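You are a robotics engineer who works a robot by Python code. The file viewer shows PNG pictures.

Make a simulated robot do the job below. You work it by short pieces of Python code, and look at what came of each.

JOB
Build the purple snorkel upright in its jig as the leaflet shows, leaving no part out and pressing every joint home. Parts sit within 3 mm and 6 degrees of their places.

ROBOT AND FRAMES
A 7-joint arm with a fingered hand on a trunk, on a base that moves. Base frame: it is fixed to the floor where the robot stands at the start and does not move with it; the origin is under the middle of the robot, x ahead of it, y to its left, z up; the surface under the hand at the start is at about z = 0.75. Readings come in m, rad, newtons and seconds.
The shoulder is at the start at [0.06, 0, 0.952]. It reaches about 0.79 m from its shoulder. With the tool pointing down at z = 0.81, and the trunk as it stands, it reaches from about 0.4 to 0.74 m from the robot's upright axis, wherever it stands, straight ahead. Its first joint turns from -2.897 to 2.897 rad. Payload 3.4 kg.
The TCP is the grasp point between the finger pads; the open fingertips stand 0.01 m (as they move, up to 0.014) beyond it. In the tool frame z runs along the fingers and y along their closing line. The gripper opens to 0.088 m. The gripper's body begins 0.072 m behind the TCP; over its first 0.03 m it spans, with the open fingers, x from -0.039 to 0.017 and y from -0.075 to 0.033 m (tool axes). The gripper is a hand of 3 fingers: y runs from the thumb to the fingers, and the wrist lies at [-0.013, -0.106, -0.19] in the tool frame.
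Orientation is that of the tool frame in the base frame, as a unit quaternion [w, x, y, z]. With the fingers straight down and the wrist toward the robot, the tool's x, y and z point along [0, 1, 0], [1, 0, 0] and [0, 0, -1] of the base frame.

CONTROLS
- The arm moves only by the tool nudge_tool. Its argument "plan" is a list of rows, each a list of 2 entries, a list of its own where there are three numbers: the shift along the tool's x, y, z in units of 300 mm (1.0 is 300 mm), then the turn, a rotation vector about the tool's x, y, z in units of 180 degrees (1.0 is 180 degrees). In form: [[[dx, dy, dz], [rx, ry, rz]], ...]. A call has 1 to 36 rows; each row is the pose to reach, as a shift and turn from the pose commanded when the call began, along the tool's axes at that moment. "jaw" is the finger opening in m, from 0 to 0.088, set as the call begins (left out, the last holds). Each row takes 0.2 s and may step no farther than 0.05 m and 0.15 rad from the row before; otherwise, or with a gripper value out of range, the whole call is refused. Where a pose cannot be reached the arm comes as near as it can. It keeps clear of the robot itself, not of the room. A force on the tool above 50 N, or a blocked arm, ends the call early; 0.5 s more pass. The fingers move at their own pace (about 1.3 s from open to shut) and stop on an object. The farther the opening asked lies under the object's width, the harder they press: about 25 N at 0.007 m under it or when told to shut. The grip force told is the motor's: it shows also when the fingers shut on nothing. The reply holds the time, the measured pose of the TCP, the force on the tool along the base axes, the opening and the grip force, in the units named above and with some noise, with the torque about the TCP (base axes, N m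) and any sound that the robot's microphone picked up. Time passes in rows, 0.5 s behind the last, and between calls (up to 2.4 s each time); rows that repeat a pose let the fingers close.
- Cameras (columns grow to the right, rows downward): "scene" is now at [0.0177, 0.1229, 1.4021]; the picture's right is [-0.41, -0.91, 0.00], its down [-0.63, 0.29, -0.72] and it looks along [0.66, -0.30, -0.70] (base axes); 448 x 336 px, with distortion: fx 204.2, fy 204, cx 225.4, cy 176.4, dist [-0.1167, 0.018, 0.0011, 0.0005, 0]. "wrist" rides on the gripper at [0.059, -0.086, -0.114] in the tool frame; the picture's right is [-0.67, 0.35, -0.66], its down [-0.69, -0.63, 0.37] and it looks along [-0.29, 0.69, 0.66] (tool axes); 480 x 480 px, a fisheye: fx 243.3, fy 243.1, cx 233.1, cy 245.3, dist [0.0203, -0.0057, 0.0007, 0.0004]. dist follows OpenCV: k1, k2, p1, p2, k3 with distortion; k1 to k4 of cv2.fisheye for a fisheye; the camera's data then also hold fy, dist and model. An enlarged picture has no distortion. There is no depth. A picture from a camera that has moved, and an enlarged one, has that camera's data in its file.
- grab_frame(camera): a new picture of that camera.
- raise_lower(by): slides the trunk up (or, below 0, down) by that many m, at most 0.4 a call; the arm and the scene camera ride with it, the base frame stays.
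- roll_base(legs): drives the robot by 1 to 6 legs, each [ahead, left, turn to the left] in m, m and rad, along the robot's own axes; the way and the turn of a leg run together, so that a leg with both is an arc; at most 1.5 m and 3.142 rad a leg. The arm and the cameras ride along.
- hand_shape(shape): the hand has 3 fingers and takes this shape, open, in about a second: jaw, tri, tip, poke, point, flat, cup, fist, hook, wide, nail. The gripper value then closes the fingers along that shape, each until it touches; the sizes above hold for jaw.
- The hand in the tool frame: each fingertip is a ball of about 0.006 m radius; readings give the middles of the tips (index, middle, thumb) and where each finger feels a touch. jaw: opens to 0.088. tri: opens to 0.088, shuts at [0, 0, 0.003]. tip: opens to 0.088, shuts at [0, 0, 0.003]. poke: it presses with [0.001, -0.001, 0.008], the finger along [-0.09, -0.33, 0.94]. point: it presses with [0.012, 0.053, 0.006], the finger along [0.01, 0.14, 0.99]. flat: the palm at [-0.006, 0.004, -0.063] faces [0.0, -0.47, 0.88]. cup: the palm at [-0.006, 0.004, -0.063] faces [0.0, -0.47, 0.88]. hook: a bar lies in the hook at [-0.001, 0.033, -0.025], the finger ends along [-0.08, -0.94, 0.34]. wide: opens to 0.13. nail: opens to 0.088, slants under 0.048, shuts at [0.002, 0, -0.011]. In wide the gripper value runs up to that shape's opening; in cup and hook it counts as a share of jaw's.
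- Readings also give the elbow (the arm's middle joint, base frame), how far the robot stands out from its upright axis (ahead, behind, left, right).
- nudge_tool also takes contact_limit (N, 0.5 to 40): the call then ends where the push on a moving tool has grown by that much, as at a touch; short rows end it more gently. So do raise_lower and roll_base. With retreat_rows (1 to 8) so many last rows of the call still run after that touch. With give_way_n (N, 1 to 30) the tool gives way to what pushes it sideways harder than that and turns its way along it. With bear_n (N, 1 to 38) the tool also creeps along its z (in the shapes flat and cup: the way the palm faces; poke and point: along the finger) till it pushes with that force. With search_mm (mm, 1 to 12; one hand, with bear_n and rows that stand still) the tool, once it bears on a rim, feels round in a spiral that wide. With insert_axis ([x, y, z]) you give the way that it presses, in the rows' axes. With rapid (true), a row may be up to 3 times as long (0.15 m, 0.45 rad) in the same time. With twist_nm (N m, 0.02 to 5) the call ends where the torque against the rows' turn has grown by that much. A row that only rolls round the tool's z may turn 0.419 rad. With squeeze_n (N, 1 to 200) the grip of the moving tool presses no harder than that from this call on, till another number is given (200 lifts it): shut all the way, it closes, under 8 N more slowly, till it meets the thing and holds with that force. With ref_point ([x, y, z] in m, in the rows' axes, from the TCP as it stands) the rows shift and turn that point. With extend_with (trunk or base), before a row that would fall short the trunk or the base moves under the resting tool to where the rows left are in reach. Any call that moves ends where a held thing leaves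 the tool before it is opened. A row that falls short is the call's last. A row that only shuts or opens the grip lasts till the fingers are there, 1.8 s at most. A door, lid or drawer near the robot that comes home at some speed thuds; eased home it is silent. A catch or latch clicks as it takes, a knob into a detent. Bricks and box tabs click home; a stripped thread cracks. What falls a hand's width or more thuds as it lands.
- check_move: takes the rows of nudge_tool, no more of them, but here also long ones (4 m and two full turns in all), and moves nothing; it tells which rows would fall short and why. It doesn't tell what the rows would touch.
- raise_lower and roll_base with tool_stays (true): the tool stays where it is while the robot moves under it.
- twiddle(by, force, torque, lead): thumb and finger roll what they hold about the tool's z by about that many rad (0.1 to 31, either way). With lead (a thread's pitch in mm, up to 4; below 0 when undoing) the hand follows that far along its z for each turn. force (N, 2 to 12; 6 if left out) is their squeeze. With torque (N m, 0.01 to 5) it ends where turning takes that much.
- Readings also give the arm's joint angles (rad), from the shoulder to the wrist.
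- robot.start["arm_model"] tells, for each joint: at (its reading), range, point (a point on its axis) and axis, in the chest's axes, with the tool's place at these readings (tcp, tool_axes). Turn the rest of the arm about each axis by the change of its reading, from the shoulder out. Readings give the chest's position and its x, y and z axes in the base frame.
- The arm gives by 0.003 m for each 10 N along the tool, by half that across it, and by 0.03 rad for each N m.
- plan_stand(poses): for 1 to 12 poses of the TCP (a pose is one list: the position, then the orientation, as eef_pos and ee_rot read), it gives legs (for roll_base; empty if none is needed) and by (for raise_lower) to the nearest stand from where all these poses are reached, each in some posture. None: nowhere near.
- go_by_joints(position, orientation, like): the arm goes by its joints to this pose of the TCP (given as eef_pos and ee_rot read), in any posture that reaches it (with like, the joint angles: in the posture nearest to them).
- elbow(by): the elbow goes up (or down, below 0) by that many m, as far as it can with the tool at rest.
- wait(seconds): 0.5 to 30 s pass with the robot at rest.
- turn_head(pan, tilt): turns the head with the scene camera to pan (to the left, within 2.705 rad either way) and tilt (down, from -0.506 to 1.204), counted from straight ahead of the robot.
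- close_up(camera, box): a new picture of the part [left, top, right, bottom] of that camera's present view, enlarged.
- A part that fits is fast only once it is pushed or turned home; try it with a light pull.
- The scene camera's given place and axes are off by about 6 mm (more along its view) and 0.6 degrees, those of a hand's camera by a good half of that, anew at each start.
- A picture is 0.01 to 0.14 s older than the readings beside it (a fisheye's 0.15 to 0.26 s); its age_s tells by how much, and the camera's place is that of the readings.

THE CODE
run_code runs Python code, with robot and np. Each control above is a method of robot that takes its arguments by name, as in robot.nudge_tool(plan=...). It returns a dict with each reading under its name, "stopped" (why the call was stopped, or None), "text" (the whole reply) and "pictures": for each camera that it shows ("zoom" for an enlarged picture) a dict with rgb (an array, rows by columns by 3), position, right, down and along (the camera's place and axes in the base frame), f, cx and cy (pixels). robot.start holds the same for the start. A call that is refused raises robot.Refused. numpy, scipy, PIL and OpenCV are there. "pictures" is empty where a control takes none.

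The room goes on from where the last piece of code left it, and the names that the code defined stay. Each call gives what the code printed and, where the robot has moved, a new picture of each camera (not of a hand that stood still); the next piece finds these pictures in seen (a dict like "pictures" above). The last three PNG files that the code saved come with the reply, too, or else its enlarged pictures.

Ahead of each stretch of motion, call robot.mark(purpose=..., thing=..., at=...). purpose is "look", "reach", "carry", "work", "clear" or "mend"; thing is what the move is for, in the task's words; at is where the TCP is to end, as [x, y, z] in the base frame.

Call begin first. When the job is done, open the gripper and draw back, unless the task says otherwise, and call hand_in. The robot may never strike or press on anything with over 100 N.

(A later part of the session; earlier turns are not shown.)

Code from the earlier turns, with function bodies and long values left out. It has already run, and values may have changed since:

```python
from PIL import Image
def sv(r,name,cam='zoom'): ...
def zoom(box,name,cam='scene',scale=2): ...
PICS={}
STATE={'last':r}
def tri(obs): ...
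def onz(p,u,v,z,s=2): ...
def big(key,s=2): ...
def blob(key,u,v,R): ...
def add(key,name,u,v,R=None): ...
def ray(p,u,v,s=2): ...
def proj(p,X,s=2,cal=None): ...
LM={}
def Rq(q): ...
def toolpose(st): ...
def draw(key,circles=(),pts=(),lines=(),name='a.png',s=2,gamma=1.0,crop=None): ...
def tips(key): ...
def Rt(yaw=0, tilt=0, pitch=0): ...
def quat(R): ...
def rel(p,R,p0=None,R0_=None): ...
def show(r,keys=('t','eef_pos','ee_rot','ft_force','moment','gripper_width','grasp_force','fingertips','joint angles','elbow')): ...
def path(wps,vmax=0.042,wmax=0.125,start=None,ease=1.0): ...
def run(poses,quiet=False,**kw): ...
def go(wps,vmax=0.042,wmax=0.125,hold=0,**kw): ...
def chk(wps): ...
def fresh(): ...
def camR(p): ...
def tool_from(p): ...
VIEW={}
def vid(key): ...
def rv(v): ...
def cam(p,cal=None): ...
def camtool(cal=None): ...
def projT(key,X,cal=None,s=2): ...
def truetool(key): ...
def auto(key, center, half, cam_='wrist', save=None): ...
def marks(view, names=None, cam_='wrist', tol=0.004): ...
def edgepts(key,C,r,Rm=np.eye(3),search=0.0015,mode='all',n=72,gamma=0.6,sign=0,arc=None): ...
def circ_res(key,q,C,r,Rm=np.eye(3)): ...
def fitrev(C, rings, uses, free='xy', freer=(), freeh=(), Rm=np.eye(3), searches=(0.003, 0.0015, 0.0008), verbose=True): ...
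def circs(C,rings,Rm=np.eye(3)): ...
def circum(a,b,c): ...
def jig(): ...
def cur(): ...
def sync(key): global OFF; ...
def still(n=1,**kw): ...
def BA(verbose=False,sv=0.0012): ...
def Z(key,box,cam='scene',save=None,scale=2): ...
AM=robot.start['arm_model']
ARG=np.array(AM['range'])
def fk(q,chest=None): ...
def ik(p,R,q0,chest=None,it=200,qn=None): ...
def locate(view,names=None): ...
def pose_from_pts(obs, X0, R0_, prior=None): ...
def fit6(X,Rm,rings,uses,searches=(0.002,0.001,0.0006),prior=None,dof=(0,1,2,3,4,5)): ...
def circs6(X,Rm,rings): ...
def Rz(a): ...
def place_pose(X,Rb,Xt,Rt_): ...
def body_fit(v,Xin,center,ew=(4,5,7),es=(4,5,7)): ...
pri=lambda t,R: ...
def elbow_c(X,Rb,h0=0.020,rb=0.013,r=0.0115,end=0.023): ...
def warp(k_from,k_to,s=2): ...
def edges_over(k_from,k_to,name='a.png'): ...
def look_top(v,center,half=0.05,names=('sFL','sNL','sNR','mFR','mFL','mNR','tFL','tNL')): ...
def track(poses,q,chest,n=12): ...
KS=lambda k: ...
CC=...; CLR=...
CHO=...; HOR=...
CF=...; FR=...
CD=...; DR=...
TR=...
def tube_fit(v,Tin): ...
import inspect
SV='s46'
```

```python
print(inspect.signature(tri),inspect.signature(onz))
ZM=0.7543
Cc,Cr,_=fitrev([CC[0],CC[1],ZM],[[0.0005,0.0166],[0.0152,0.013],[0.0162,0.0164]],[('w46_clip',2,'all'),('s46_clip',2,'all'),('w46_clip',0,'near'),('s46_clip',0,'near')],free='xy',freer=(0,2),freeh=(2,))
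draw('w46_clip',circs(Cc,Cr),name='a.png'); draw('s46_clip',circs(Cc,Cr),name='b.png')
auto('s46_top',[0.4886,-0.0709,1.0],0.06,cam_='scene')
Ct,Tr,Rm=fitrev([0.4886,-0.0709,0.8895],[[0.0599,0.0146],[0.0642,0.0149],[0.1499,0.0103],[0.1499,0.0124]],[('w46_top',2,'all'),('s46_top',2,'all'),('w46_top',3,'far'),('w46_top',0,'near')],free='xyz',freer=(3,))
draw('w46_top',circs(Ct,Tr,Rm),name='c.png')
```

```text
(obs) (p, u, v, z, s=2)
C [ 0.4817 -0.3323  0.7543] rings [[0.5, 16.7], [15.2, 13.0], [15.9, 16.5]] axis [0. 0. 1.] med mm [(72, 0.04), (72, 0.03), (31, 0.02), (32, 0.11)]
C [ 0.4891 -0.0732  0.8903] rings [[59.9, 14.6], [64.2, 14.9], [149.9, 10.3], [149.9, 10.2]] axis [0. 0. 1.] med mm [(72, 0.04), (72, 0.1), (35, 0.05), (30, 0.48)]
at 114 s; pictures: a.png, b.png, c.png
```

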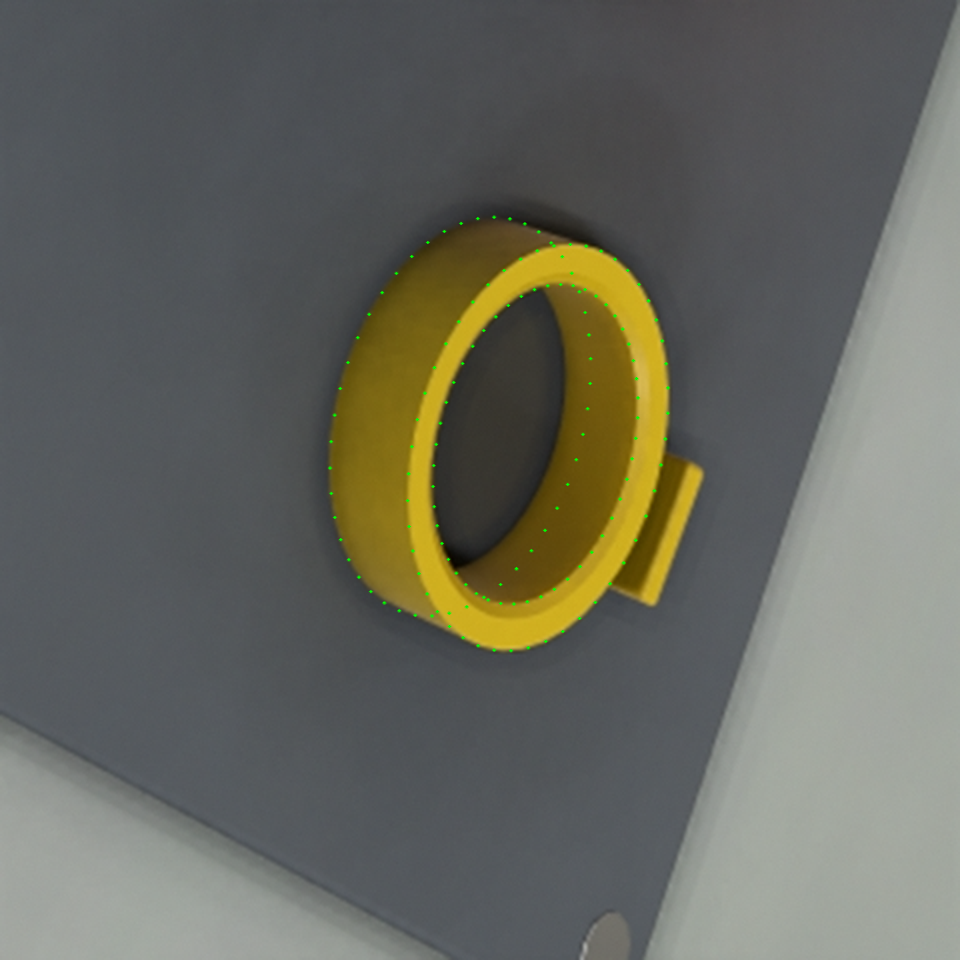

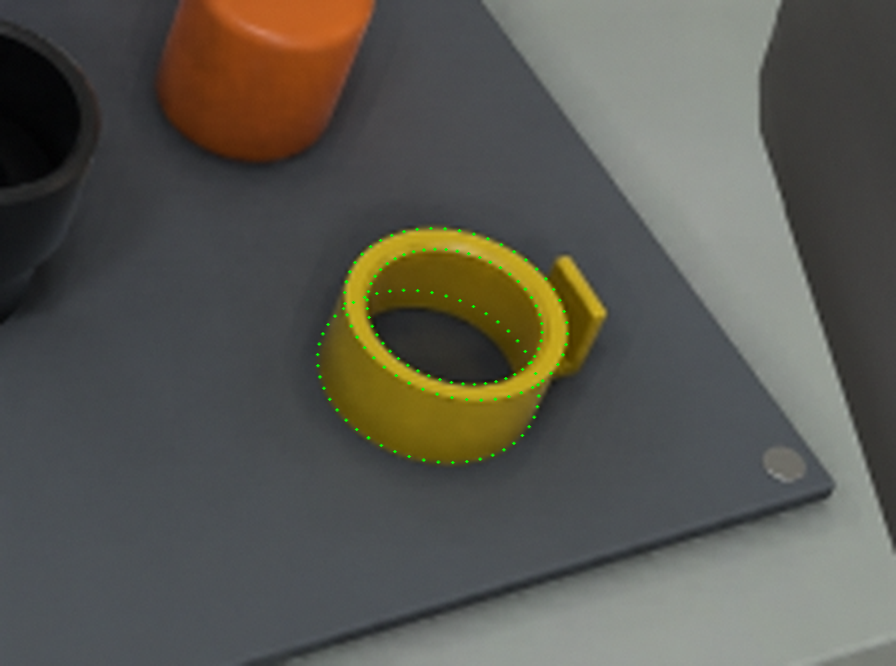

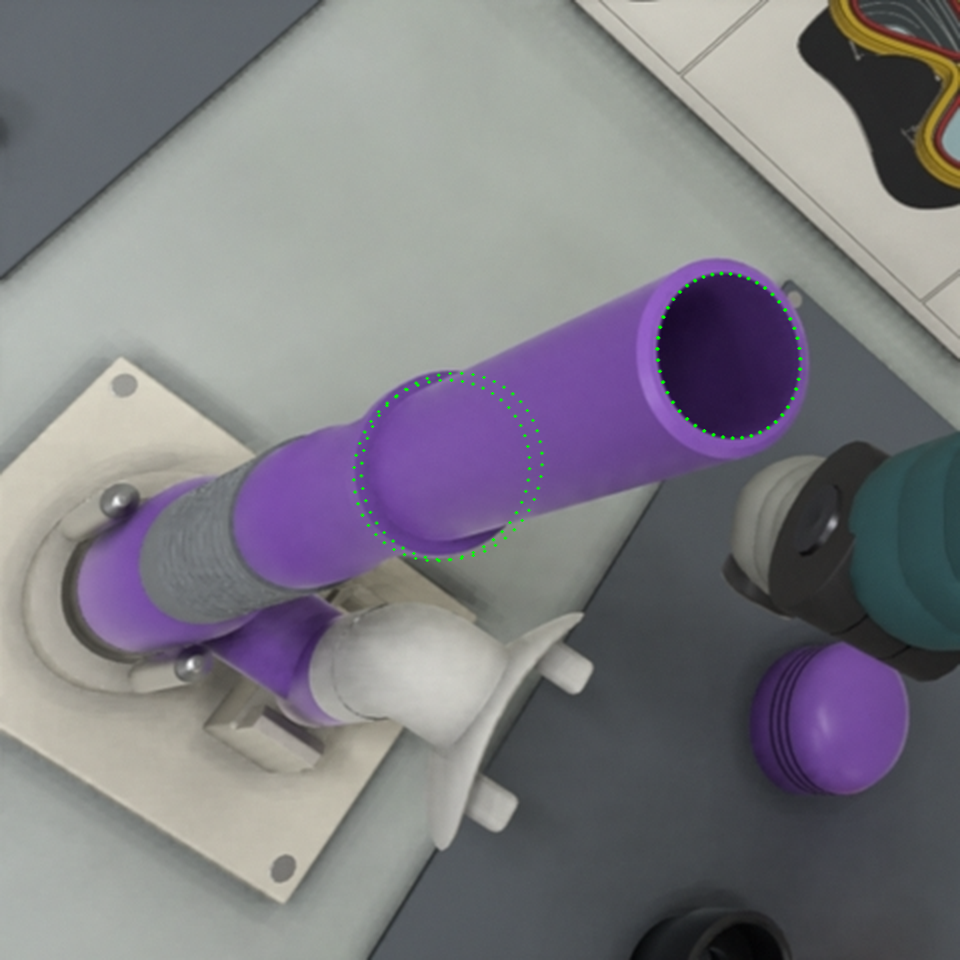

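```python
CC=Cc.copy(); TTOP=Ct+[0,0,0.1499]
A=tri([('w46_clip',703,472),('s46_clip',570,256)]); B=tri([('w46_clip',656,605),('s46_clip',606,314)])
print(A,B)
A=np.array(A[0] if isinstance(A,tuple) else A); B=np.array(B[0] if isinstance(B,tuple) else B)
M=(A+B)/2-CC; print(M,np.degrees(np.arctan2(M[1],M[0])),np.degrees(np.arctan2(*(A-B)[1::-1]))-90,np.linalg.norm(A-B))
print(AM)
q=np.array(STATE['last']['joint angles']); print(fk(q)[2].round(3))
```

```text
(array([ 0.4908, -0.3545,  0.7685]), [0.09, 0.09]) (array([ 0.4793, -0.356 ,  0.7686]), [0.17, 0.17])
[ 0.0033 -0.0229  0.0143] -81.77597930266472 -82.93237002935176 0.011588585367798146
{'at': [0.59952, -0.13596, -0.25813, 1.5619, 0.45955, 1.29015, -0.89623], 'range': [[-2.86234, 2.86234], [-1.46608, 2.05949], [-2.56563, 2.56563], [0.03491, 2.56563], [-2.86234, 2.86234], [-2.00713, 2.00713], [-3.00197, 3.00197]], 'point': [[0.0605, -0.0002, -0.1532], [0.0606, -0.0002, 0.0003], [0.0519, 0.0057, 0.0777], [0.0538, -0.0061, 0.2628], [0.114, -0.0779, 0.3105], [0.2505, -0.2364, 0.34], [0.2925, -0.2364, 0.284]], 'axis': [[-0.0007, 0.0002, -1.0], [0.5642, 0.8256, -0.0002], [-0.1113, 0.0763, 0.9909], [0.7543, 0.6556, 0.0343], [0.646, -0.7505, 0.1394], [0.6242, 0.6244, 0.4696], [0.6012, 0.0001, -0.7991]], 'slides': [False, False, False, False, False, False, False], 'tcp': [0.3562, -0.2237, 0.1501], 'tool_axes': [[0.0001, 1.0, 0.0002], [1.0, -0.0001, -0.0008], [-0.0008, 0.0002, -1.0]]}
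[[ 0.11  -0.15   0.769]
 [ 0.11  -0.151  0.922]
 [ 0.093 -0.15   0.998]
 [ 0.087 -0.145  1.184]
 [ 0.179 -0.132  1.234]
 [ 0.386 -0.104  1.268]
 [ 0.428 -0.098  1.213]]
at 114 s; pictures: none, as the robot has not moved
```

```python
Z('s46_arm',[170,0,370,150],cam='scene')
q=np.array(STATE['last']['joint angles']); P=fk(q)[2]
draw('s46_arm',pts=[(P[5],0.05),(P[6],0.04),(P[4],0.05),(cur()[0],0.006)],name='a.png')
print(cam('s46_arm')[0])
```

```text
[ 0.0657 -0.0062  1.3547]
at 114 s; pictures: a.png
```

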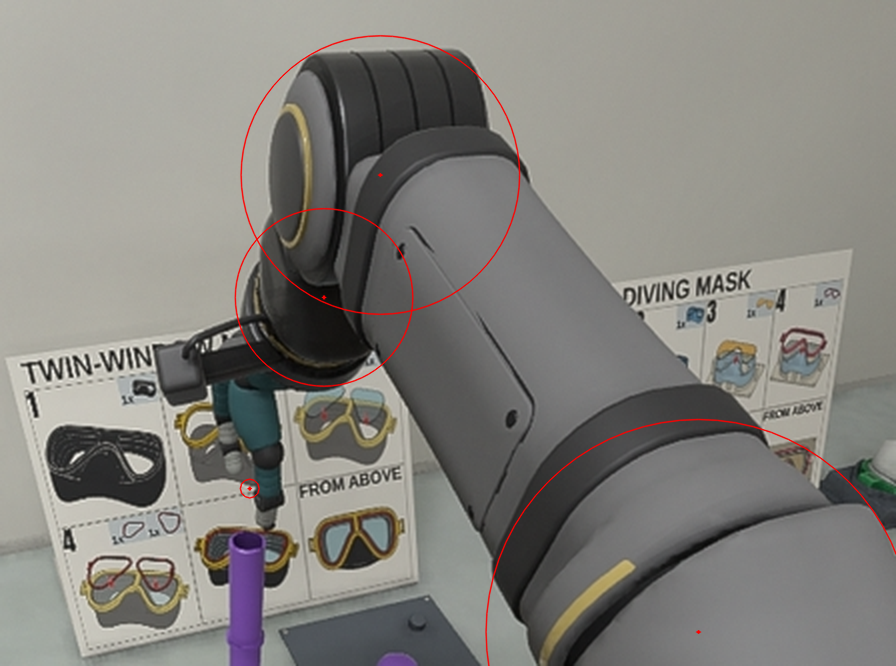

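```python
TABDIR=-82.0
def segd(a,b,c,d,n=25):
    t=np.linspace(0,1,n)[:,None]; A=a+t*(b-a); B=c+t*(d-c)
    return np.linalg.norm(A[:,None]-B[None],axis=2).min()
def obstacles(top=1.04):
    ax=np.array([0.4888,-0.072,0])
    return {'tube':(ax+[0,0,0.76],ax+[0,0,top-0.008],0.016),'mouth':(np.array([0.497,-0.117,0.80]),np.array([0.497,-0.117,0.848]),0.016),
     'flange':(np.array([0.478,-0.149,0.847]),np.array([0.524,-0.141,0.847]),0.016),
     'hous':(np.r_[CHO[:2],0.76],np.r_[CHO[:2],0.778],0.023),'float':(np.r_[CF[:2],0.76],np.r_[CF[:2],0.774],0.017),'dome':(np.r_[CD[:2],0.76],np.r_[CD[:2],0.77],0.026)}
def links(q,chest):
    p,R,P,_=fk(q,chest); T=lambda v:p+R@np.array(v)
    return {'fore':(P[4],P[5],0.05),'wrist':(P[5],P[5],0.056),'flange':(P[5],P[6],0.042),'hand':(P[6],T([-0.005,-0.02,-0.09]),0.038),
            'cam':(T([0.059,-0.086,-0.114]),T([0.01,-0.06,-0.12]),0.022),'idx':(T([0,0.03,0.0]),T([0,0.035,-0.07]),0.011),'thb':(T([0,-0.03,0]),T([0,-0.04,-0.07]),0.013)}
def clear_track(poses,q,chest,obs,skip=()):
    best={}; Q=[]; smin=9; emax=0
    for p,R in poses:
        q,e,s=ik(p,R,q,chest,it=60); Q.append(q); smin=min(smin,s); emax=max(emax,e)
        for ln,(a,b,r) in links(q,chest).items():
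            for on,(c,d,r2) in obs.items():
                if (ln,on) in skip: continue
                dd=segd(a,b,c,d)-r-r2
                if dd<best.get((ln,on),(9,))[0]: best[(ln,on)]=(round(dd,3),len(Q))
    Q=np.array(Q); print('emax',round(emax,4),'smin',round(smin,3),'maxstep',np.abs(np.diff(Q,axis=0)).max(0).round(2),'margin',np.minimum(Q-ARG[:,0],ARG[:,1]-Q).min(0).round(2),'\n  qend',q.round(2),sorted(best.items(),key=lambda x:x[1])[:4])
    return q
chest=np.array(STATE['last']['chest position']); q0=np.array(STATE['last']['joint angles'])
for psi in (-118,-122,-128,-135):
  for tl in (30,):
    G=np.array([CC[0],CC[1],ZM+0.0125])
    wps=[(np.array([0.485,-0.22,1.06]),Rt(-45,10)),(np.array([0.482,-0.325,0.95]),Rt(psi+15,tl-5)),(G+[0,0,0.04],Rt(psi,tl)),(G,Rt(psi,tl))]
    ps=path(wps); print(psi,tl,len(ps)); clear_track(ps,q0,chest,obstacles())
```

```text
-118 30 22
emax 0.0175 smin 0.099 maxstep [0.23 0.13 0.24 0.07 0.13 0.07 0.26] margin [2.24 1.17 2.08 0.4  1.62 0.93 0.  ] 
  qend [ 0.2   0.34  0.09  2.17 -1.21  0.89  3.  ] [(('thb', 'hous'), (np.float64(0.009), 22)), (('thb', 'float'), (np.float64(0.018), 21)), (('wrist', 'flange'), (np.float64(0.024), 22)), (('thb', 'tube'), (np.float64(0.028), 1))]
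-122 30 23
emax 0.0144 smin 0.102 maxstep [0.27 0.12 0.29 0.06 0.11 0.09 0.24] margin [2.25 1.17 2.08 0.44 1.69 0.93 0.  ] 
  qend [ 0.07  0.37 -0.03  2.13 -1.12  0.91  3.  ] [(('thb', 'hous'), (np.float64(0.008), 23)), (('thb', 'float'), (np.float64(0.017), 23)), (('wrist', 'flange'), (np.float64(0.019), 23)), (('fore', 'flange'), (np.float64(0.025), 23))]
-128 30 24
emax 0.0146 smin 0.106 maxstep [0.32 0.12 0.34 0.06 0.09 0.11 0.22] margin [2.27 1.17 2.08 0.51 1.78 0.84 0.  ] 
  qend [-0.08  0.42 -0.19  2.06 -0.97  0.94  3.  ] [(('thb', 'hous'), (np.float64(0.007), 24)), (('thb', 'float'), (np.float64(0.013), 24)), (('wrist', 'flange'), (np.float64(0.014), 24)), (('fore', 'flange'), (np.float64(0.02), 24))]
-135 30 25
emax 0.0131 smin 0.106 maxstep [0.44 0.11 0.49 0.05 0.1  0.16 0.2 ] margin [2.28 1.17 2.08 0.59 1.84 0.72 0.  ] 
  qend [-0.18  0.48 -0.3   1.98 -0.82  0.99  3.  ] [(('thb', 'hous'), (np.float64(0.007), 25)), (('thb', 'float'), (np.float64(0.009), 25)), (('wrist', 'flange'), (np.float64(0.013), 25)), (('fore', 'flange'), (np.float64(0.019), 25))]
at 114 s; pictures: none, as the robot has not moved
```

```python
def plan_clip(psi,tl,cz,verbose=True,cxy=None):
    ch=chest.copy(); ch[2]=cz
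    if cxy is not None: ch[:2]=cxy
    p0,R0_=cur(); p0=p0+(ch-chest)*[0,0,1]
    q,_,_=ik(p0,R0_,q0,ch)
    G=np.array([CC[0],CC[1],ZM+0.0125]); ps2=psi+181.9
    w1=[(np.array([0.485,-0.24,max(1.05,p0[2]-0.06)]),Rt(psi*0.45,tl*0.4)),(G+[0,0,0.05],Rt(psi,tl)),(G,Rt(psi,tl))]
    print('psi',psi,'tilt',tl,'chest',ch.round(2))
    q=clear_track(path(w1,start=(p0,R0_)),q,ch,obstacles(),skip=[('thb','tube'),('idx','tube')])
    T=np.array([0.489,-0.073,1.06])
    w2=[(G+[0,0,0.06],Rt(psi,tl)),(np.array([0.48,-0.31,0.95]),Rt(psi+45,tl)),(np.array([0.48,-0.24,1.07]),Rt(psi+110,tl)),(T+[0,0,0.02],Rt(ps2,tl)),(T-[0,0,0.10],Rt(ps2,tl))]
    q=clear_track(path(w2,start=w1[-1]),q,ch,obstacles(),skip=[('thb','tube'),('idx','tube'),('hand','tube')])
for cz in (0.92,1.0,1.08):
    for psi,tl in ((-82,30),(-118,30),(-42,30),(-42,-40),(-82,-40)):
        plan_clip(psi,tl,cz)
```

```text
.float64(0.019), 1))]
psi -82 tilt -40 chest [ 0.05 -0.15  0.92]
emax 0.0 smin 0.102 maxstep [0.04 0.15 0.03 0.08 0.09 0.06 0.11] margin [2.58 1.24 2.31 0.94 1.98 0.43 1.57] 
  qend [ 0.23  0.77  0.14  1.46 -0.89  1.51  1.43] [(('thb', 'hous'), (np.float64(0.003), 17)), (('cam', 'dome'), (np.float64(0.004), 17)), (('hand', 'float'), (np.float64(0.013), 17)), (('hand', 'hous'), (np.float64(0.015), 17))]
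emax 0.0 smin 0.077 maxstep [0.1  0.1  0.11 0.13 0.1  0.1  0.18] margin [1.74 0.95 1.52 0.48 1.85 0.42 0.77] 
  qend [-1.12 -0.46 -1.05  2.09  0.49  0.82 -2.23] [(('thb', 'hous'), (np.float64(0.01), 1)), (('cam', 'dome'), (np.float64(0.016), 1)), (('hand', 'hous'), (np.float64(0.026), 1)), (('hand', 'float'), (np.float64(0.026), 1))]
psi -82 tilt 30 chest [ 0.05 -0.15  1.  ]
emax 0.0001 smin 0.021 maxstep [0.35 0.38 0.36 0.11 0.79 0.38 0.89] margin [1.47 1.16 1.5  0.14 0.48 0.93 0.  ] 
  qend [ 1.38  0.89  1.01  2.38 -2.38  1.02  3.  ] [(('thb', 'hous'), (np.float64(0.019), 16)), (('thb', 'float'), (np.float64(0.035), 16)), (('idx', 'float'), (np.float64(0.039), 16)), (('hand', 'hous'), (np.float64(0.06), 17))]
emax 0.0925 smin 0.008 maxstep [0.38 0.18 0.32 0.17 0.37 0.29 0.31] margin [0.   0.69 0.   0.13 0.54 0.   0.02] 
  qend [ 2.82 -0.77  2.57  1.16 -2.28 -1.99  1.39] [(('thb', 'hous'), (np.float64(0.019), 1)), (('thb', 'float'), (np.float64(0.035), 1)), (('idx', 'float'), (np.float64(0.039), 1)), (('flange', 'tube'), (np.float64(0.05), 32))]
psi -118 tilt 30 chest [ 0.05 -0.15  1.  ]
emax 0.0417 smin 0.077 maxstep [0.76 0.29 0.8  0.07 0.4  0.37 0.31] margin [2.17 1.15 1.82 0.33 1.52 0.94 0.  ] 
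  qend [-0.59  0.78 -0.75  2.13 -0.8   0.43  3.  ] [(('thb', 'hous'), (np.float64(0.01), 21)), (('thb', 'float'), (np.float64(0.017), 21)), (('wrist', 'flange'), (np.float64(0.024), 21)), (('fore', 'flange'), (np.float64(0.03), 21))]
emax 0.0 smin 0.058 maxstep [0.1  0.18 0.09 0.1  0.15 0.1  0.23] margin [0.66 0.   1.25 0.17 1.41 0.41 0.03] 
  qend [-2.11 -1.47 -1.31  1.6  -0.75  1.43 -0.3 ] [(('thb', 'hous'), (np.float64(0.011), 1)), (('thb', 'float'), (np.float64(0.017), 1)), (('wrist', 'flange'), (np.float64(0.035), 1)), (('fore', 'flange'), (np.float64(0.041), 1))]
psi -42 tilt 30 chest [ 0.05 -0.15  1.  ]
emax 0.0 smin 0.046 maxstep [0.04 0.16 0.09 0.1  0.42 0.12 0.38] margin [2.63 1.19 2.04 0.24 0.59 0.94 1.2 ] 
  qend [ 0.23  0.59 -0.48  2.29  2.27  0.72 -1.8 ] [(('idx', 'float'), (np.float64(0.019), 15)), (('thb', 'hous'), (np.float64(0.039), 14)), (('thb', 'float'), (np.float64(0.051), 15)), (('idx', 'hous'), (np.float64(0.057), 15))]
emax 0.2303 smin 0.002 maxstep [0.25 0.17 0.33 0.5  0.3  0.11 0.18] margin [2.16 0.96 1.55 0.23 0.64 0.   1.14] 
  qend [ 0.04  0.94  0.48  0.82 -0.02  2.01 -1.86] [(('idx', 'float'), (np.float64(0.019), 1)), (('thb', 'hous'), (np.float64(0.039), 1)), (('fore', 'tube'), (np.float64(0.046), 32)), (('thb', 'float'), (np.float64(0.051), 1))]
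psi -42 tilt -40 chest [ 0.05 -0.15  1.  ]
emax 0.0 smin 0.1 maxstep [0.05 0.16 0.03 0.07 0.16 0.07 0.19] margin [2.52 1.22 2.33 0.49 1.41 0.93 1.42] 
  qend [ 0.21  0.7   0.15  1.96 -1.46  0.98  1.58] [(('hand', 'hous'), (np.float64(0.003), 15)), (('idx', 'float'), (np.float64(0.003), 15)), (('cam', 'flange'), (np.float64(0.006), 14)), (('wrist', 'flange'), (np.float64(0.007), 15))]
emax 0.0 smin 0.028 maxstep [0.28 0.12 0.3  0.09 0.29 0.12 0.44] margin [0.9  0.17 1.15 0.19 1.39 0.56 0.83] 
  qend [-1.91 -1.3  -1.41  1.8  -0.42  1.29 -2.17] [(('cam', 'flange'), (np.float64(0.006), 1)), (('idx', 'float'), (np.float64(0.012), 1)), (('hand', 'hous'), (np.float64(0.016), 1)), (('wrist', 'flange'), (np.float64(0.019), 1))]
psi -82 tilt -40 chest [ 0.05 -0.15  1.  ]
emax 0.0 smin 0.097 maxstep [0.04 0.17 0.03 0.12 0.09 0.06 0.12] margin [2.57 1.09 2.29 0.82 1.94 0.54 1.46] 
  qend [ 0.22  0.97  0.13  1.42 -0.92  1.41  1.54] [(('thb', 'hous'), (np.float64(0.003), 18)), (('cam', 'dome'), (np.float64(0.004), 18)), (('hand', 'float'), (np.float64(0.013), 18)), (('hand', 'hous'), (np.float64(0.015), 18))]
emax 0.0 smin 0.073 maxstep [0.12 0.11 0.11 0.1  0.12 0.1  0.22] margin [1.38 0.65 1.23 0.32 1.73 0.53 1.06] 
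  qend [-1.48 -0.82 -1.34  2.25 -0.07  0.55 -1.94] [(('thb', 'hous'), (np.float64(0.01), 1)), (('cam', 'dome'), (np.float64(0.016), 1)), (('hand', 'hous'), (np.float64(0.026), 1)), (('hand', 'float'), (np.float64(0.026), 1))]
psi -82 tilt 30 chest [ 0.05 -0.15  1.08]
emax 0.0 smin 0.017 maxstep [0.38 0.33 0.38 0.12 0.77 0.29 0.84] margin [1.5  0.81 1.61 0.14 0.2  0.84 0.  ] 
  qend [ 1.34  1.25  0.86  2.25 -2.66  1.17  3.  ] [(('thb', 'hous'), (np.float64(0.019), 18)), (('thb', 'float'), (np.float64(0.035), 18)), (('idx', 'float'), (np.float64(0.039), 18)), (('hand', 'hous'), (np.float64(0.06), 19))]
emax 0.0 smin 0.064 maxstep [0.13 0.12 0.11 0.09 0.13 0.19 0.09] margin [0.9  0.85 1.22 0.13 0.   0.18 0.01] 
  qend [ 0.29  0.86  0.44  1.26 -2.86 -1.62  1.61] [(('thb', 'hous'), (np.float64(0.019), 1)), (('thb', 'float'), (np.float64(0.035), 1)), (('idx', 'float'), (np.float64(0.039), 1)), (('flange', 'tube'), (np.float64(0.05), 32))]
psi -118 tilt 30 chest [ 0.05 -0.15  1.08]
emax 0.1177 smin 0.076 maxstep [0.5  0.92 0.51 0.08 0.77 0.68 0.34] margin [1.55 0.24 1.34 0.28 0.28 0.11 0.  ] 
  qend [ 1.31  1.82  1.2   2.01 -2.59  1.89  3.  ] [(('thb', 'hous'), (np.float64(0.01), 22)), (('thb', 'float'), (np.float64(0.017), 22)), (('wrist', 'flange'), (np.float64(0.024), 22)), (('fore', 'flange'), (np.float64(0.03), 22))]
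emax 0.0 smin 0.114 maxstep [0.09 0.08 0.1  0.09 0.12 0.09 0.17] margin [0.96 0.22 0.46 0.09 0.3  0.03 0.01] 
  qend [ 1.01  1.84  1.89  1.68 -1.11  1.51 -0.25] [(('thb', 'hous'), (np.float64(0.011), 1)), (('thb', 'float'), (np.float64(0.017), 1)), (('wrist', 'flange'), (np.float64(0.035), 1)), (('fore', 'flange'), (np.float64(0.041), 1))]
psi -42 tilt 30 chest [ 0.05 -0.15  1.08]
emax 0.0 smin 0.044 maxstep [0.04 0.17 0.09 0.1  0.42 0.12 0.39] margin [2.59 1.15 2.06 0.25 0.38 0.94 1.06] 
  qend [ 0.28  0.91 -0.4   2.17  2.48  0.87 -1.94] [(('idx', 'float'), (np.float64(0.019), 17)), (('thb', 'hous'), (np.float64(0.039), 16)), (('thb', 'float'), (np.float64(0.051), 17)), (('idx', 'hous'), (np.float64(0.057), 17))]
emax 0.1236 smin 0.034 maxstep [0.11 0.16 0.22 0.17 0.24 0.09 0.11] margin [2.54 1.05 1.89 0.31 0.41 0.   1.08] 
  qend [ 0.05  1.01  0.45  0.97 -0.05  1.96 -1.92] [(('idx', 'float'), (np.float64(0.019), 1)), (('thb', 'hous'), (np.float64(0.039), 1)), (('flange', 'tube'), (np.float64(0.049), 32)), (('cam', 'tube'), (np.float64(0.049), 32))]
psi -42 tilt -40 chest [ 0.05 -0.15  1.08]
emax 0.0 smin 0.093 maxstep [0.05 0.16 0.03 0.09 0.16 0.06 0.19] margin [2.52 1.1  2.33 0.45 1.3  0.93 1.24] 
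  qend [ 0.17  0.96  0.1   1.84 -1.57  0.95  1.76] [(('hand', 'hous'), (np.float64(0.003), 17)), (('idx', 'float'), (np.float64(0.003), 17)), (('cam', 'flange'), (np.float64(0.006), 16)), (('wrist', 'flange'), (np.float64(0.007), 17))]
emax 0.0 smin 0.02 maxstep [0.59 0.13 0.61 0.1  0.42 0.12 0.29] margin [0.77 0.72 0.48 0.08 0.   0.72 1.08] 
  qend [-2.1  -0.75 -2.09  1.87 -2.86 -1.1   0.25] [(('cam', 'flange'), (np.float64(0.006), 1)), (('idx', 'float'), (np.float64(0.012), 1)), (('hand', 'hous'), (np.float64(0.016), 1)), (('wrist', 'flange'), (np.float64(0.02), 1))]
psi -82 tilt -40 chest [ 0.05 -0.15  1.08]
emax 0.0 smin 0.087 maxstep [0.04 0.18 0.03 0.15 0.1  0.05 0.13] margin [2.57 0.86 2.29 0.77 1.9  0.64 1.39] 
  qend [ 0.2   1.2   0.11  1.29 -0.94  1.34  1.61] [(('thb', 'hous'), (np.float64(0.003), 19)), (('cam', 'dome'), (np.float64(0.004), 19)), (('hand', 'float'), (np.float64(0.013), 19)), (('hand', 'hous'), (np.float64(0.015), 19))]
emax 0.0 smin 0.039 maxstep [0.2  0.12 0.19 0.12 0.17 0.11 0.28] margin [1.23 0.35 1.   0.13 1.51 0.63 1.39] 
  qend [-1.63 -1.11 -1.56  2.33 -0.68  0.43 -1.62] [(('thb', 'hous'), (np.float64(0.01), 1)), (('cam', 'dome'), (np.float64(0.016), 1)), (('hand', 'hous'), (np.float64(0.026), 1)), (('hand', 'float'), (np.float64(0.026), 1))]
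at 114 s; pictures: none, as the robot has not moved
```

```python
G=np.array([CC[0],CC[1],ZM+0.0125])
def swivel_scan(p,R,ch,obs):
    out=[]
    rng=np.random.default_rng(0)
    for k in range(14):
        qi=np.array([-1.0+k*0.17,0.4,-1.1+k*0.17,2.0,-1.1,1.0,2.6])
        q,e,s=ik(p,R,qi,ch)
        if e>1e-3: continue
        cl=min((round(segd(a,b,c,d)-r-r2,3),ln,on) for ln,(a,b,r) in links(q,ch).items() for on,(c,d,r2) in obs.items() if ln in('fore','wrist','flange'))
        out.append((q.round(2).tolist(),fk(q,ch)[2][3].round(2).tolist(),float(cl[0]),cl[1]))
    for o in out[::2]: print('  ',o)
for cz in (0.80,0.85,0.92):
    ch=chest.copy(); ch[2]=cz; print(cz); swivel_scan(G,Rt(-120,30),ch,obstacles())
chk([(np.array([0.485,-0.22,1.06]),Rt(-45,10)),(np.array([0.482,-0.325,0.95]),Rt(-105,25)),(G+[0,0,0.04],Rt(-120,30)),(G,Rt(-120,30))])
```

```text
0.8
   ([-0.94, 0.15, -1.1, 2.05, -0.81, 1.0, 2.57], [0.17, -0.13, 1.06], 0.022, 'wrist')
   ([-0.64, 0.1, -0.78, 2.05, -0.87, 1.04, 2.61], [0.16, -0.14, 1.06], 0.022, 'wrist')
   ([-0.31, 0.08, -0.43, 2.05, -0.91, 1.06, 2.63], [0.16, -0.15, 1.06], 0.022, 'wrist')
   ([0.04, 0.07, -0.08, 2.05, -0.93, 1.08, 2.65], [0.16, -0.16, 1.06], 0.022, 'wrist')
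   ([0.38, 0.07, 0.28, 2.05, -0.95, 1.1, 2.66], [0.16, -0.16, 1.06], 0.022, 'wrist')
   ([0.72, 0.09, 0.63, 2.05, -0.98, 1.12, 2.68], [0.16, -0.17, 1.06], 0.022, 'wrist')
   ([1.06, 0.12, 0.99, 2.05, -1.03, 1.16, 2.71], [0.16, -0.18, 1.06], 0.022, 'wrist')
0.85
   ([-0.83, 0.3, -1.02, 2.11, -0.75, 0.83, 2.64], [0.19, -0.1, 1.09], 0.022, 'wrist')
   ([-0.6, 0.23, -0.76, 2.11, -0.86, 0.89, 2.71], [0.19, -0.12, 1.1], 0.022, 'wrist')
   ([-0.3, 0.18, -0.43, 2.11, -0.94, 0.94, 2.76], [0.19, -0.14, 1.1], 0.022, 'wrist')
   ([0.03, 0.17, -0.09, 2.11, -1.0, 0.98, 2.8], [0.19, -0.16, 1.1], 0.022, 'wrist')
   ([0.36, 0.17, 0.26, 2.11, -1.05, 1.03, 2.83], [0.19, -0.17, 1.1], 0.022, 'wrist')
   ([0.67, 0.2, 0.6, 2.11, -1.11, 1.08, 2.86], [0.18, -0.19, 1.1], 0.022, 'wrist')
   ([0.96, 0.26, 0.91, 2.11, -1.18, 1.15, 2.89], [0.18, -0.21, 1.1], 0.022, 'wrist')
0.92
   ([-0.7, 0.53, -0.89, 2.15, -0.71, 0.63, 2.77], [0.24, -0.07, 1.13], 0.022, 'wrist')
   ([-0.54, 0.45, -0.71, 2.15, -0.87, 0.7, 2.87], [0.24, -0.1, 1.14], 0.022, 'wrist')
   ([-0.29, 0.38, -0.43, 2.15, -1.01, 0.78, 2.97], [0.23, -0.13, 1.15], 0.022, 'wrist')
   ([-0.12, 0.36, -0.25, 2.15, -1.07, 0.83, 3.0], [0.23, -0.14, 1.15], 0.022, 'wrist')
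every row is in reach
fingertips at the last pose, as now bent (base frame): [[0.469, -0.358, 0.764], [0.46, -0.315, 0.798], [0.499, -0.305, 0.766]]
at 114 s; pictures: scene, wrist
```

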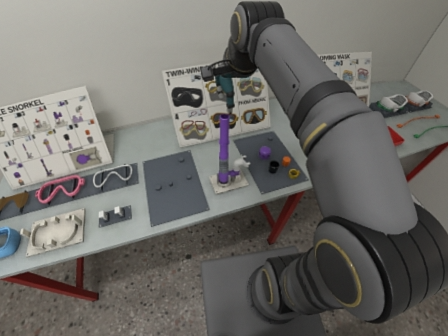

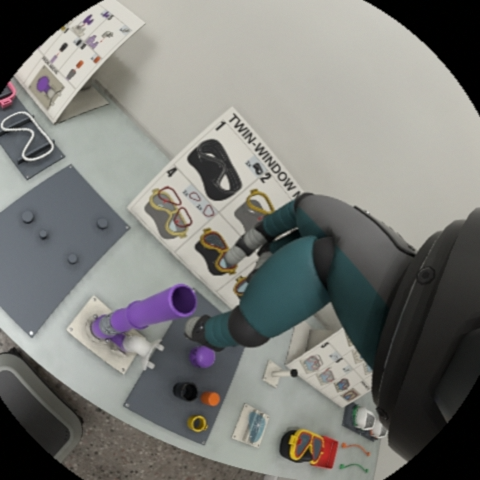

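```python
PSI=-120; TL=30
wps=[(np.array([0.487,-0.20,1.07]),Rt(-40,9)),(np.array([0.482,-0.32,0.96]),Rt(-100,24)),(G+[0,0,0.04],Rt(PSI,TL))]
def clear_all(poses,q,chest,obs):
    best={}
    for i,(p,R) in enumerate(poses):
        q,e,s=ik(p,R,q,chest,it=60)
        for ln,(a,b,r) in links(q,chest).items():
            for on,(c,d,r2) in obs.items():
                dd=segd(a,b,c,d)-r-r2
                if dd<best.get((ln,on),(9,))[0]: best[(ln,on)]=(round(float(dd),3),i)
        if i%4==0 or i==len(poses)-1: print(i,q.round(2),round(e,4),round(s,3),fk(q,chest)[2][5].round(3))
    print(sorted(best.items(),key=lambda x:x[1])[:9]); return q
q=clear_all(path(wps+[(G,Rt(PSI,TL))]),q0,chest,obstacles())
T=np.array([0.489,-0.073,1.06])
w2=[(G+[0,0,0.06],Rt(PSI,TL)),(np.array([0.48,-0.32,0.95]),Rt(PSI+45,TL)),(np.array([0.48,-0.24,1.06]),Rt(PSI+110,TL)),(T+[0,0,0.02],Rt(62,TL)),(T-[0,0,0.10],Rt(62,TL))]
q=clear_all(path(w2,start=(G,Rt(PSI,TL))),q,chest,obstacles())
chk(wps+[(G,Rt(PSI,TL))]) 
```

```text
0 [ 0.04 -0.22  0.15  1.63  0.04  1.07 -0.02] 0.0 0.106 [ 0.384 -0.107  1.268]
4 [ 0.18 -0.28  0.16  1.7  -0.11  1.06  0.39] 0.0 0.111 [ 0.375 -0.144  1.261]
8 [ 0.33 -0.28  0.2   1.74 -0.27  1.07  0.83] 0.0 0.113 [ 0.378 -0.17   1.248]
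12 [ 0.49 -0.26  0.28  1.88 -0.49  0.99  1.38] 0.0 0.114 [ 0.387 -0.193  1.197]
16 [ 0.6  -0.12  0.42  2.02 -0.77  0.99  2.12] 0.0 0.11 [ 0.417 -0.199  1.113]
20 [ 0.38  0.33  0.29  2.15 -1.2   0.98  3.  ] 0.0113 0.108 [ 0.443 -0.188  0.939]
21 [ 0.13  0.36  0.03  2.15 -1.17  0.9   3.  ] 0.016 0.101 [ 0.443 -0.188  0.925]
[(('thb', 'hous'), (0.009, 21)), (('thb', 'float'), (0.018, 21)), (('wrist', 'flange'), (0.022, 21)), (('thb', 'tube'), (0.028, 0)), (('fore', 'flange'), (0.028, 21)), (('idx', 'tube'), (0.03, 0)), (('flange', 'flange'), (0.032, 21)), (('hand', 'hous'), (0.035, 21)), (('wrist', 'mouth'), (0.045, 21))]
0 [ 0.12  0.32  0.01  2.15 -1.13  0.91  3.  ] 0.0009 0.102 [ 0.443 -0.188  0.938]
4 [ 0.19 -0.1  -0.    2.22 -1.01  0.78  2.4 ] 0.0 0.09 [ 0.396 -0.206  1.05 ]
8 [ 0.07 -0.33 -0.27  2.21 -0.63  0.54  1.5 ] 0.0 0.071 [ 0.347 -0.25   1.113]
12 [-0.37 -0.47 -0.7   2.03 -0.23  0.68  0.67] 0.0 0.082 [ 0.33  -0.293  1.172]
16 [-0.79 -0.54 -1.    1.79 -0.04  0.95  0.19] 0.0 0.082 [ 0.348 -0.321  1.213]
20 [-1.23 -0.57 -1.23  1.59  0.05  1.18 -0.11] 0.0 0.076 [ 0.398 -0.313  1.227]
24 [-1.79 -0.62 -1.46  1.36  0.06  1.4  -0.29] 0.0 0.071 [ 0.47  -0.255  1.236]
28 [-2.2  -0.78 -1.61  1.15 -0.03  1.62 -0.47] 0.0 0.071 [ 0.533 -0.216  1.213]
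31 [-2.07 -0.86 -1.64  1.47 -0.07  1.38 -0.59] 0.0 0.092 [ 0.533 -0.216  1.118]
[(('hand', 'tube'), (0.0, 31)), (('idx', 'tube'), (0.002, 30)), (('thb', 'tube'), (0.002, 30)), (('thb', 'hous'), (0.011, 0)), (('thb', 'float'), (0.016, 0)), (('wrist', 'flange'), (0.033, 0)), (('fore', 'flange'), (0.039, 0)), (('flange', 'flange'), (0.04, 0)), (('hand', 'hous'), (0.045, 0))]
every row is in reach
fingertips at the last pose, as now bent (base frame): [[0.469, -0.358, 0.764], [0.46, -0.315, 0.798], [0.499, -0.305, 0.766]]
at 114 s; pictures: scene, wrist
```

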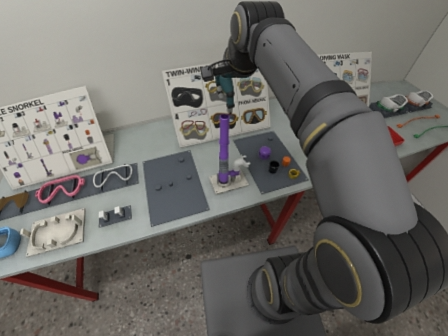

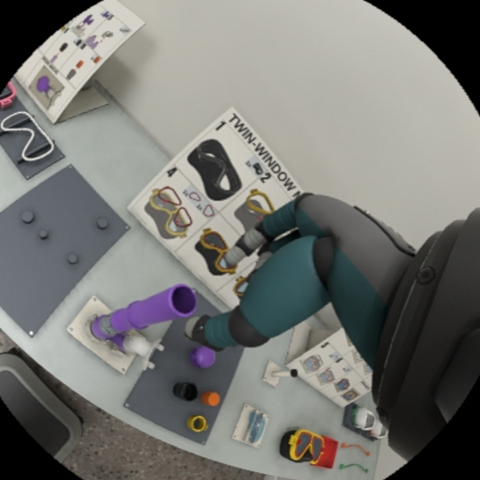

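```python
robot.mark(purpose='reach',thing='yellow clip',at=G.round(4).tolist())
wps=[(np.array([0.487,-0.20,1.07]),Rt(-40,9)),(np.array([0.482,-0.32,0.96]),Rt(-100,24)),(G+[0,0,0.05],Rt(PSI,TL))]
r=go(wps,hold=2,jaw=0.05)
```

```text
t: 118.5
eef_pos: [0.4824, -0.3327, 0.8187]
ee_rot: [0.066, 0.933, -0.25, 0.25]
ft_force: [0.0, -0.1, -0.7]
mean force: [0.0, -0.14, 0.06]
moment: [0.02, 0.05, -0.04]
gripper_width: 0.0496
grasp_force: 0.1
fingertips: [[0.0003, 0.0299, 0.004], [-0.0075, -0.0033, -0.0398], [0.0005, -0.0323, 0.0017]]
joint angles: [0.515, 0.239, 0.426, 2.126, -1.133, 1.03, 2.916]
elbow: [0.201, -0.1843, 1.1683]
joints allow a turn about the tool's z of: [2.269, -1.222]
rows 23 err mm [ 0.745  -0.9944  1.9391] deg [ 0.1055 -0.0287  0.0279]
at 118 s; pictures: scene, wrist
```

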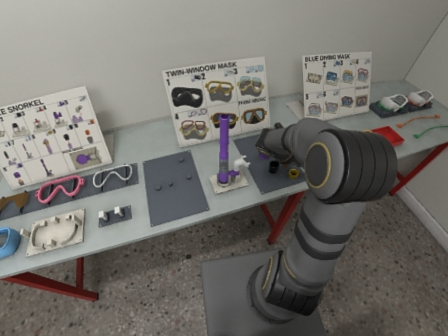

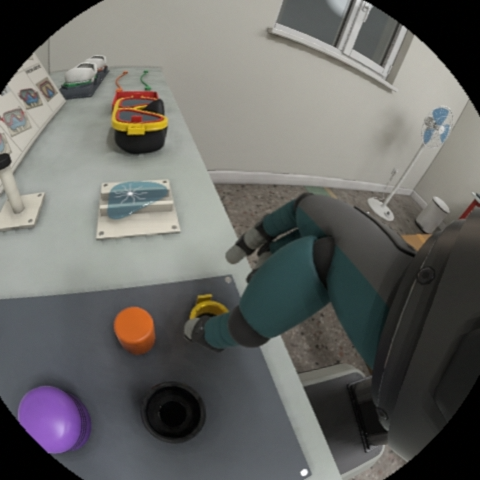

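```python
locate('w47',['rFL','rNL','rNR','qA','qB'])
print({k:np.round(v,4) for k,v in LM.items()})
VIEW['s47']=VIEW[SV]
auto('w47_clip',CC+[0,0,0.01],0.035); auto('w47_hous',[CHO[0],CHO[1],0.775],0.03); auto('w47_float',[CF[0],CF[1],0.77],0.028); auto('w47_dome',[CD[0],CD[1],0.77],0.032)
auto('s47_hand',[0.48,-0.25,0.86],0.15,cam_='scene',save='b.png')
draw('w47_clip',circs(CC,Cr),pts=tips('w47_clip') if False else (),name='a.png')
draw('w47_hous',circs([CHO[0],CHO[1],ZM],HOR),name='c.png',gamma=0.5)
print(cur())
```

```text
[('rNL', [-2.6, -0.3], 0.99)]
cost 117.1 rms 0.36 cam in tool [ 0.0546 -0.0837 -0.1133] jig [ 0.4877 -0.0713  0.7588] -80.13183846641844 mat 0.7547
OFF mm [ 1.4002  0.1416 -0.5861] rot diff deg [ 0.0424 -0.0385  0.0293]
{'mFL': array([0.6325, 0.2267, 0.7547]), 'mFR': array([0.6642, 0.0458, 0.7548]), 'mNL': array([0.3592, 0.1789, 0.7547]), 'mNR': array([ 0.3908, -0.0021,  0.7547]), 'pF': array([ 0.5075, -0.0817,  0.8137]), 'pL': array([ 0.4839, -0.0492,  0.8138]), 'pN': array([ 0.4729, -0.088 ,  0.8138]), 'qA': array([ 0.7267, -0.4369,  0.7587]), 'qB': array([ 0.6793, -0.4449,  0.759 ]), 'rFL': array([ 0.6986, -0.1509,  0.7547]), 'rNL': array([ 0.4252, -0.1988,  0.7547]), 'rNR': array([ 0.4568, -0.3799,  0.7547]), 'sFL': array([ 0.5152, -0.0281,  0.7588]), 'sFR': array([ 0.5343, -0.1385,  0.7588]), 'sNL': array([ 0.4484, -0.0399,  0.7588]), 'sNR': array([ 0.4676, -0.15  ,  0.7588]), 'tFL': array([ 0.5872, -0.4335,  0.7546]), 'tNL': array([ 0.5085, -0.4473,  0.7546]), 'uF': array([0.6284, 0.2614, 0.7547]), 'uN': array([0.5381, 0.2456, 0.7547])}
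(array([ 0.4838, -0.3326,  0.8181]), array([[ 0.75  , -0.4996,  0.4336],
       [-0.4336, -0.8663, -0.2482],
       [ 0.4996, -0.0018, -0.8663]]))
at 118 s; pictures: b.png, a.png, c.png
```

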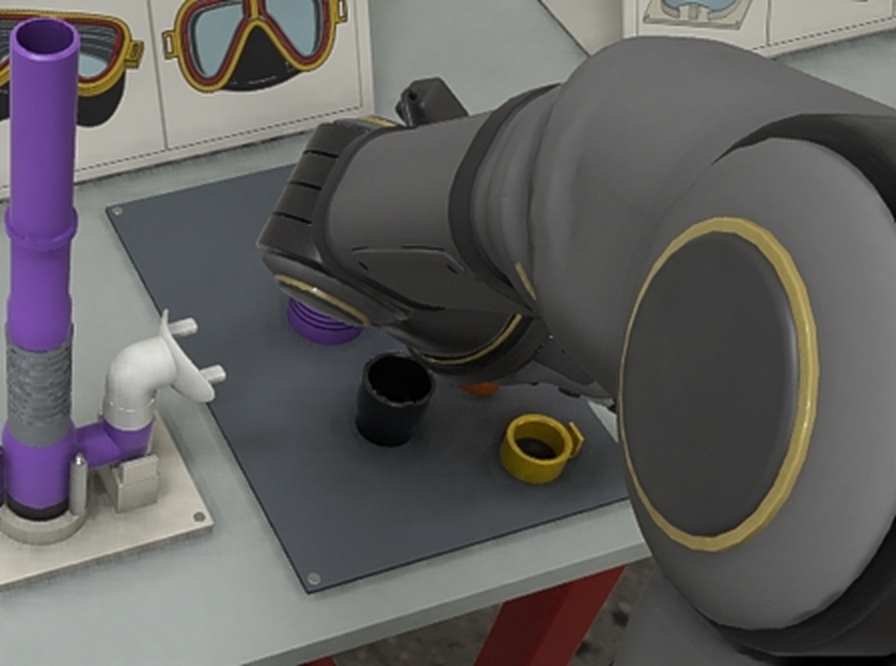

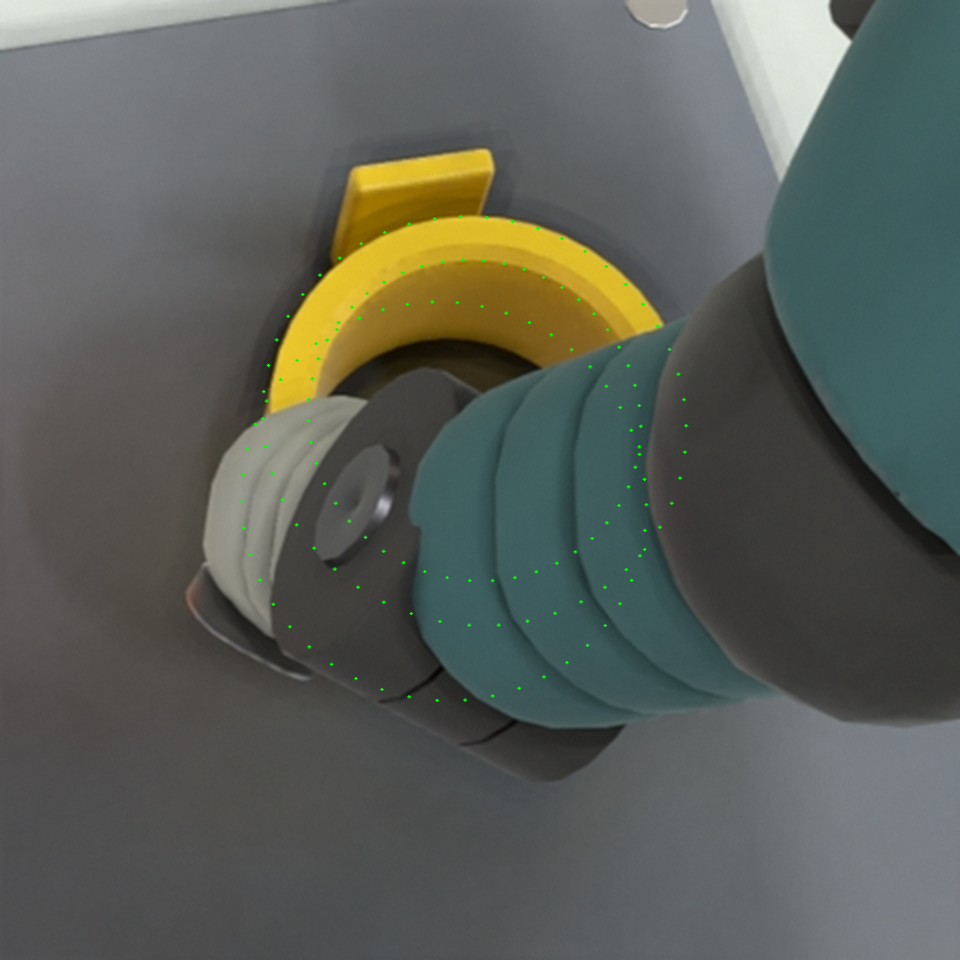

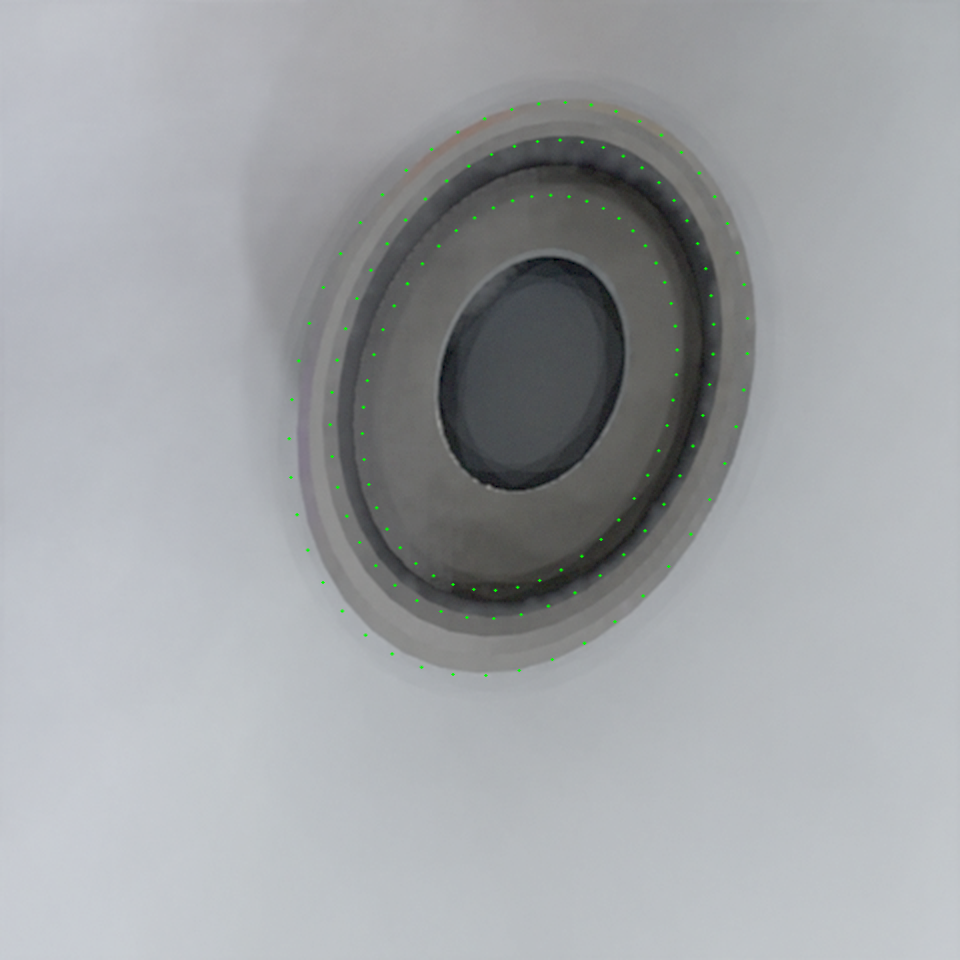

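```python
locate('w47',['rNL','rNR','tFL','tNL','qA','qB'])
ZM=LM['rNL'][2]
Cc,Cr,_=fitrev([CC[0],CC[1],ZM],Cr,[('w46_clip',2,'all'),('s46_clip',2,'all'),('w47_clip',2,'far',dict())],free='xyz',searches=(0.002,0.001,0.0006))
Ch,Hr,_=fitrev([CHO[0],CHO[1],ZM],HOR,[('w47_hous',2,'all'),('w39_housing',2,'all'),('s39_housing',2,'all')],free='xy',freer=(2,),freeh=(2,),searches=(0.002,0.001,0.0006))
draw('w47_clip',circs(Cc,Cr),name='a.png'); draw('w47_float',circs([CF[0],CF[1],ZM],FR),name='b.png'); draw('w47_dome',circs([CD[0],CD[1],ZM],DR),name='c.png')
print(cur()[0],ZM)
```

```text
[('rNL', [-0.0, 0.0], 0.99), ('tFL', [0.2, 0.2], 0.95), ('tNL', [0.2, 0.2], 0.95)]
cost 117.3 rms 0.36 cam in tool [ 0.0546 -0.0838 -0.1133] jig [ 0.4877 -0.0712  0.7588] -80.1148422494404 mat 0.7547
OFF mm [ 1.3726  0.1033 -0.5647] rot diff deg [ 0.0349 -0.0363  0.0001]
C [ 0.4812 -0.3322  0.7546] rings [[0.5, 16.7], [15.2, 13.0], [15.9, 16.5]] axis [0. 0. 1.] med mm [(72, 0.01), (72, 0.07), (30, 0.02)]
C [ 0.5149 -0.2627  0.7548] rings [[0.5, 16.0], [37.0, 15.9], [36.8, 18.9]] axis [0. 0. 1.] med mm [(71, 0.04), (63, 0.06), (72, 0.1)]
[ 0.4838 -0.3326  0.8181] 0.7547618088330733
at 118 s; pictures: a.png, b.png, c.png
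```

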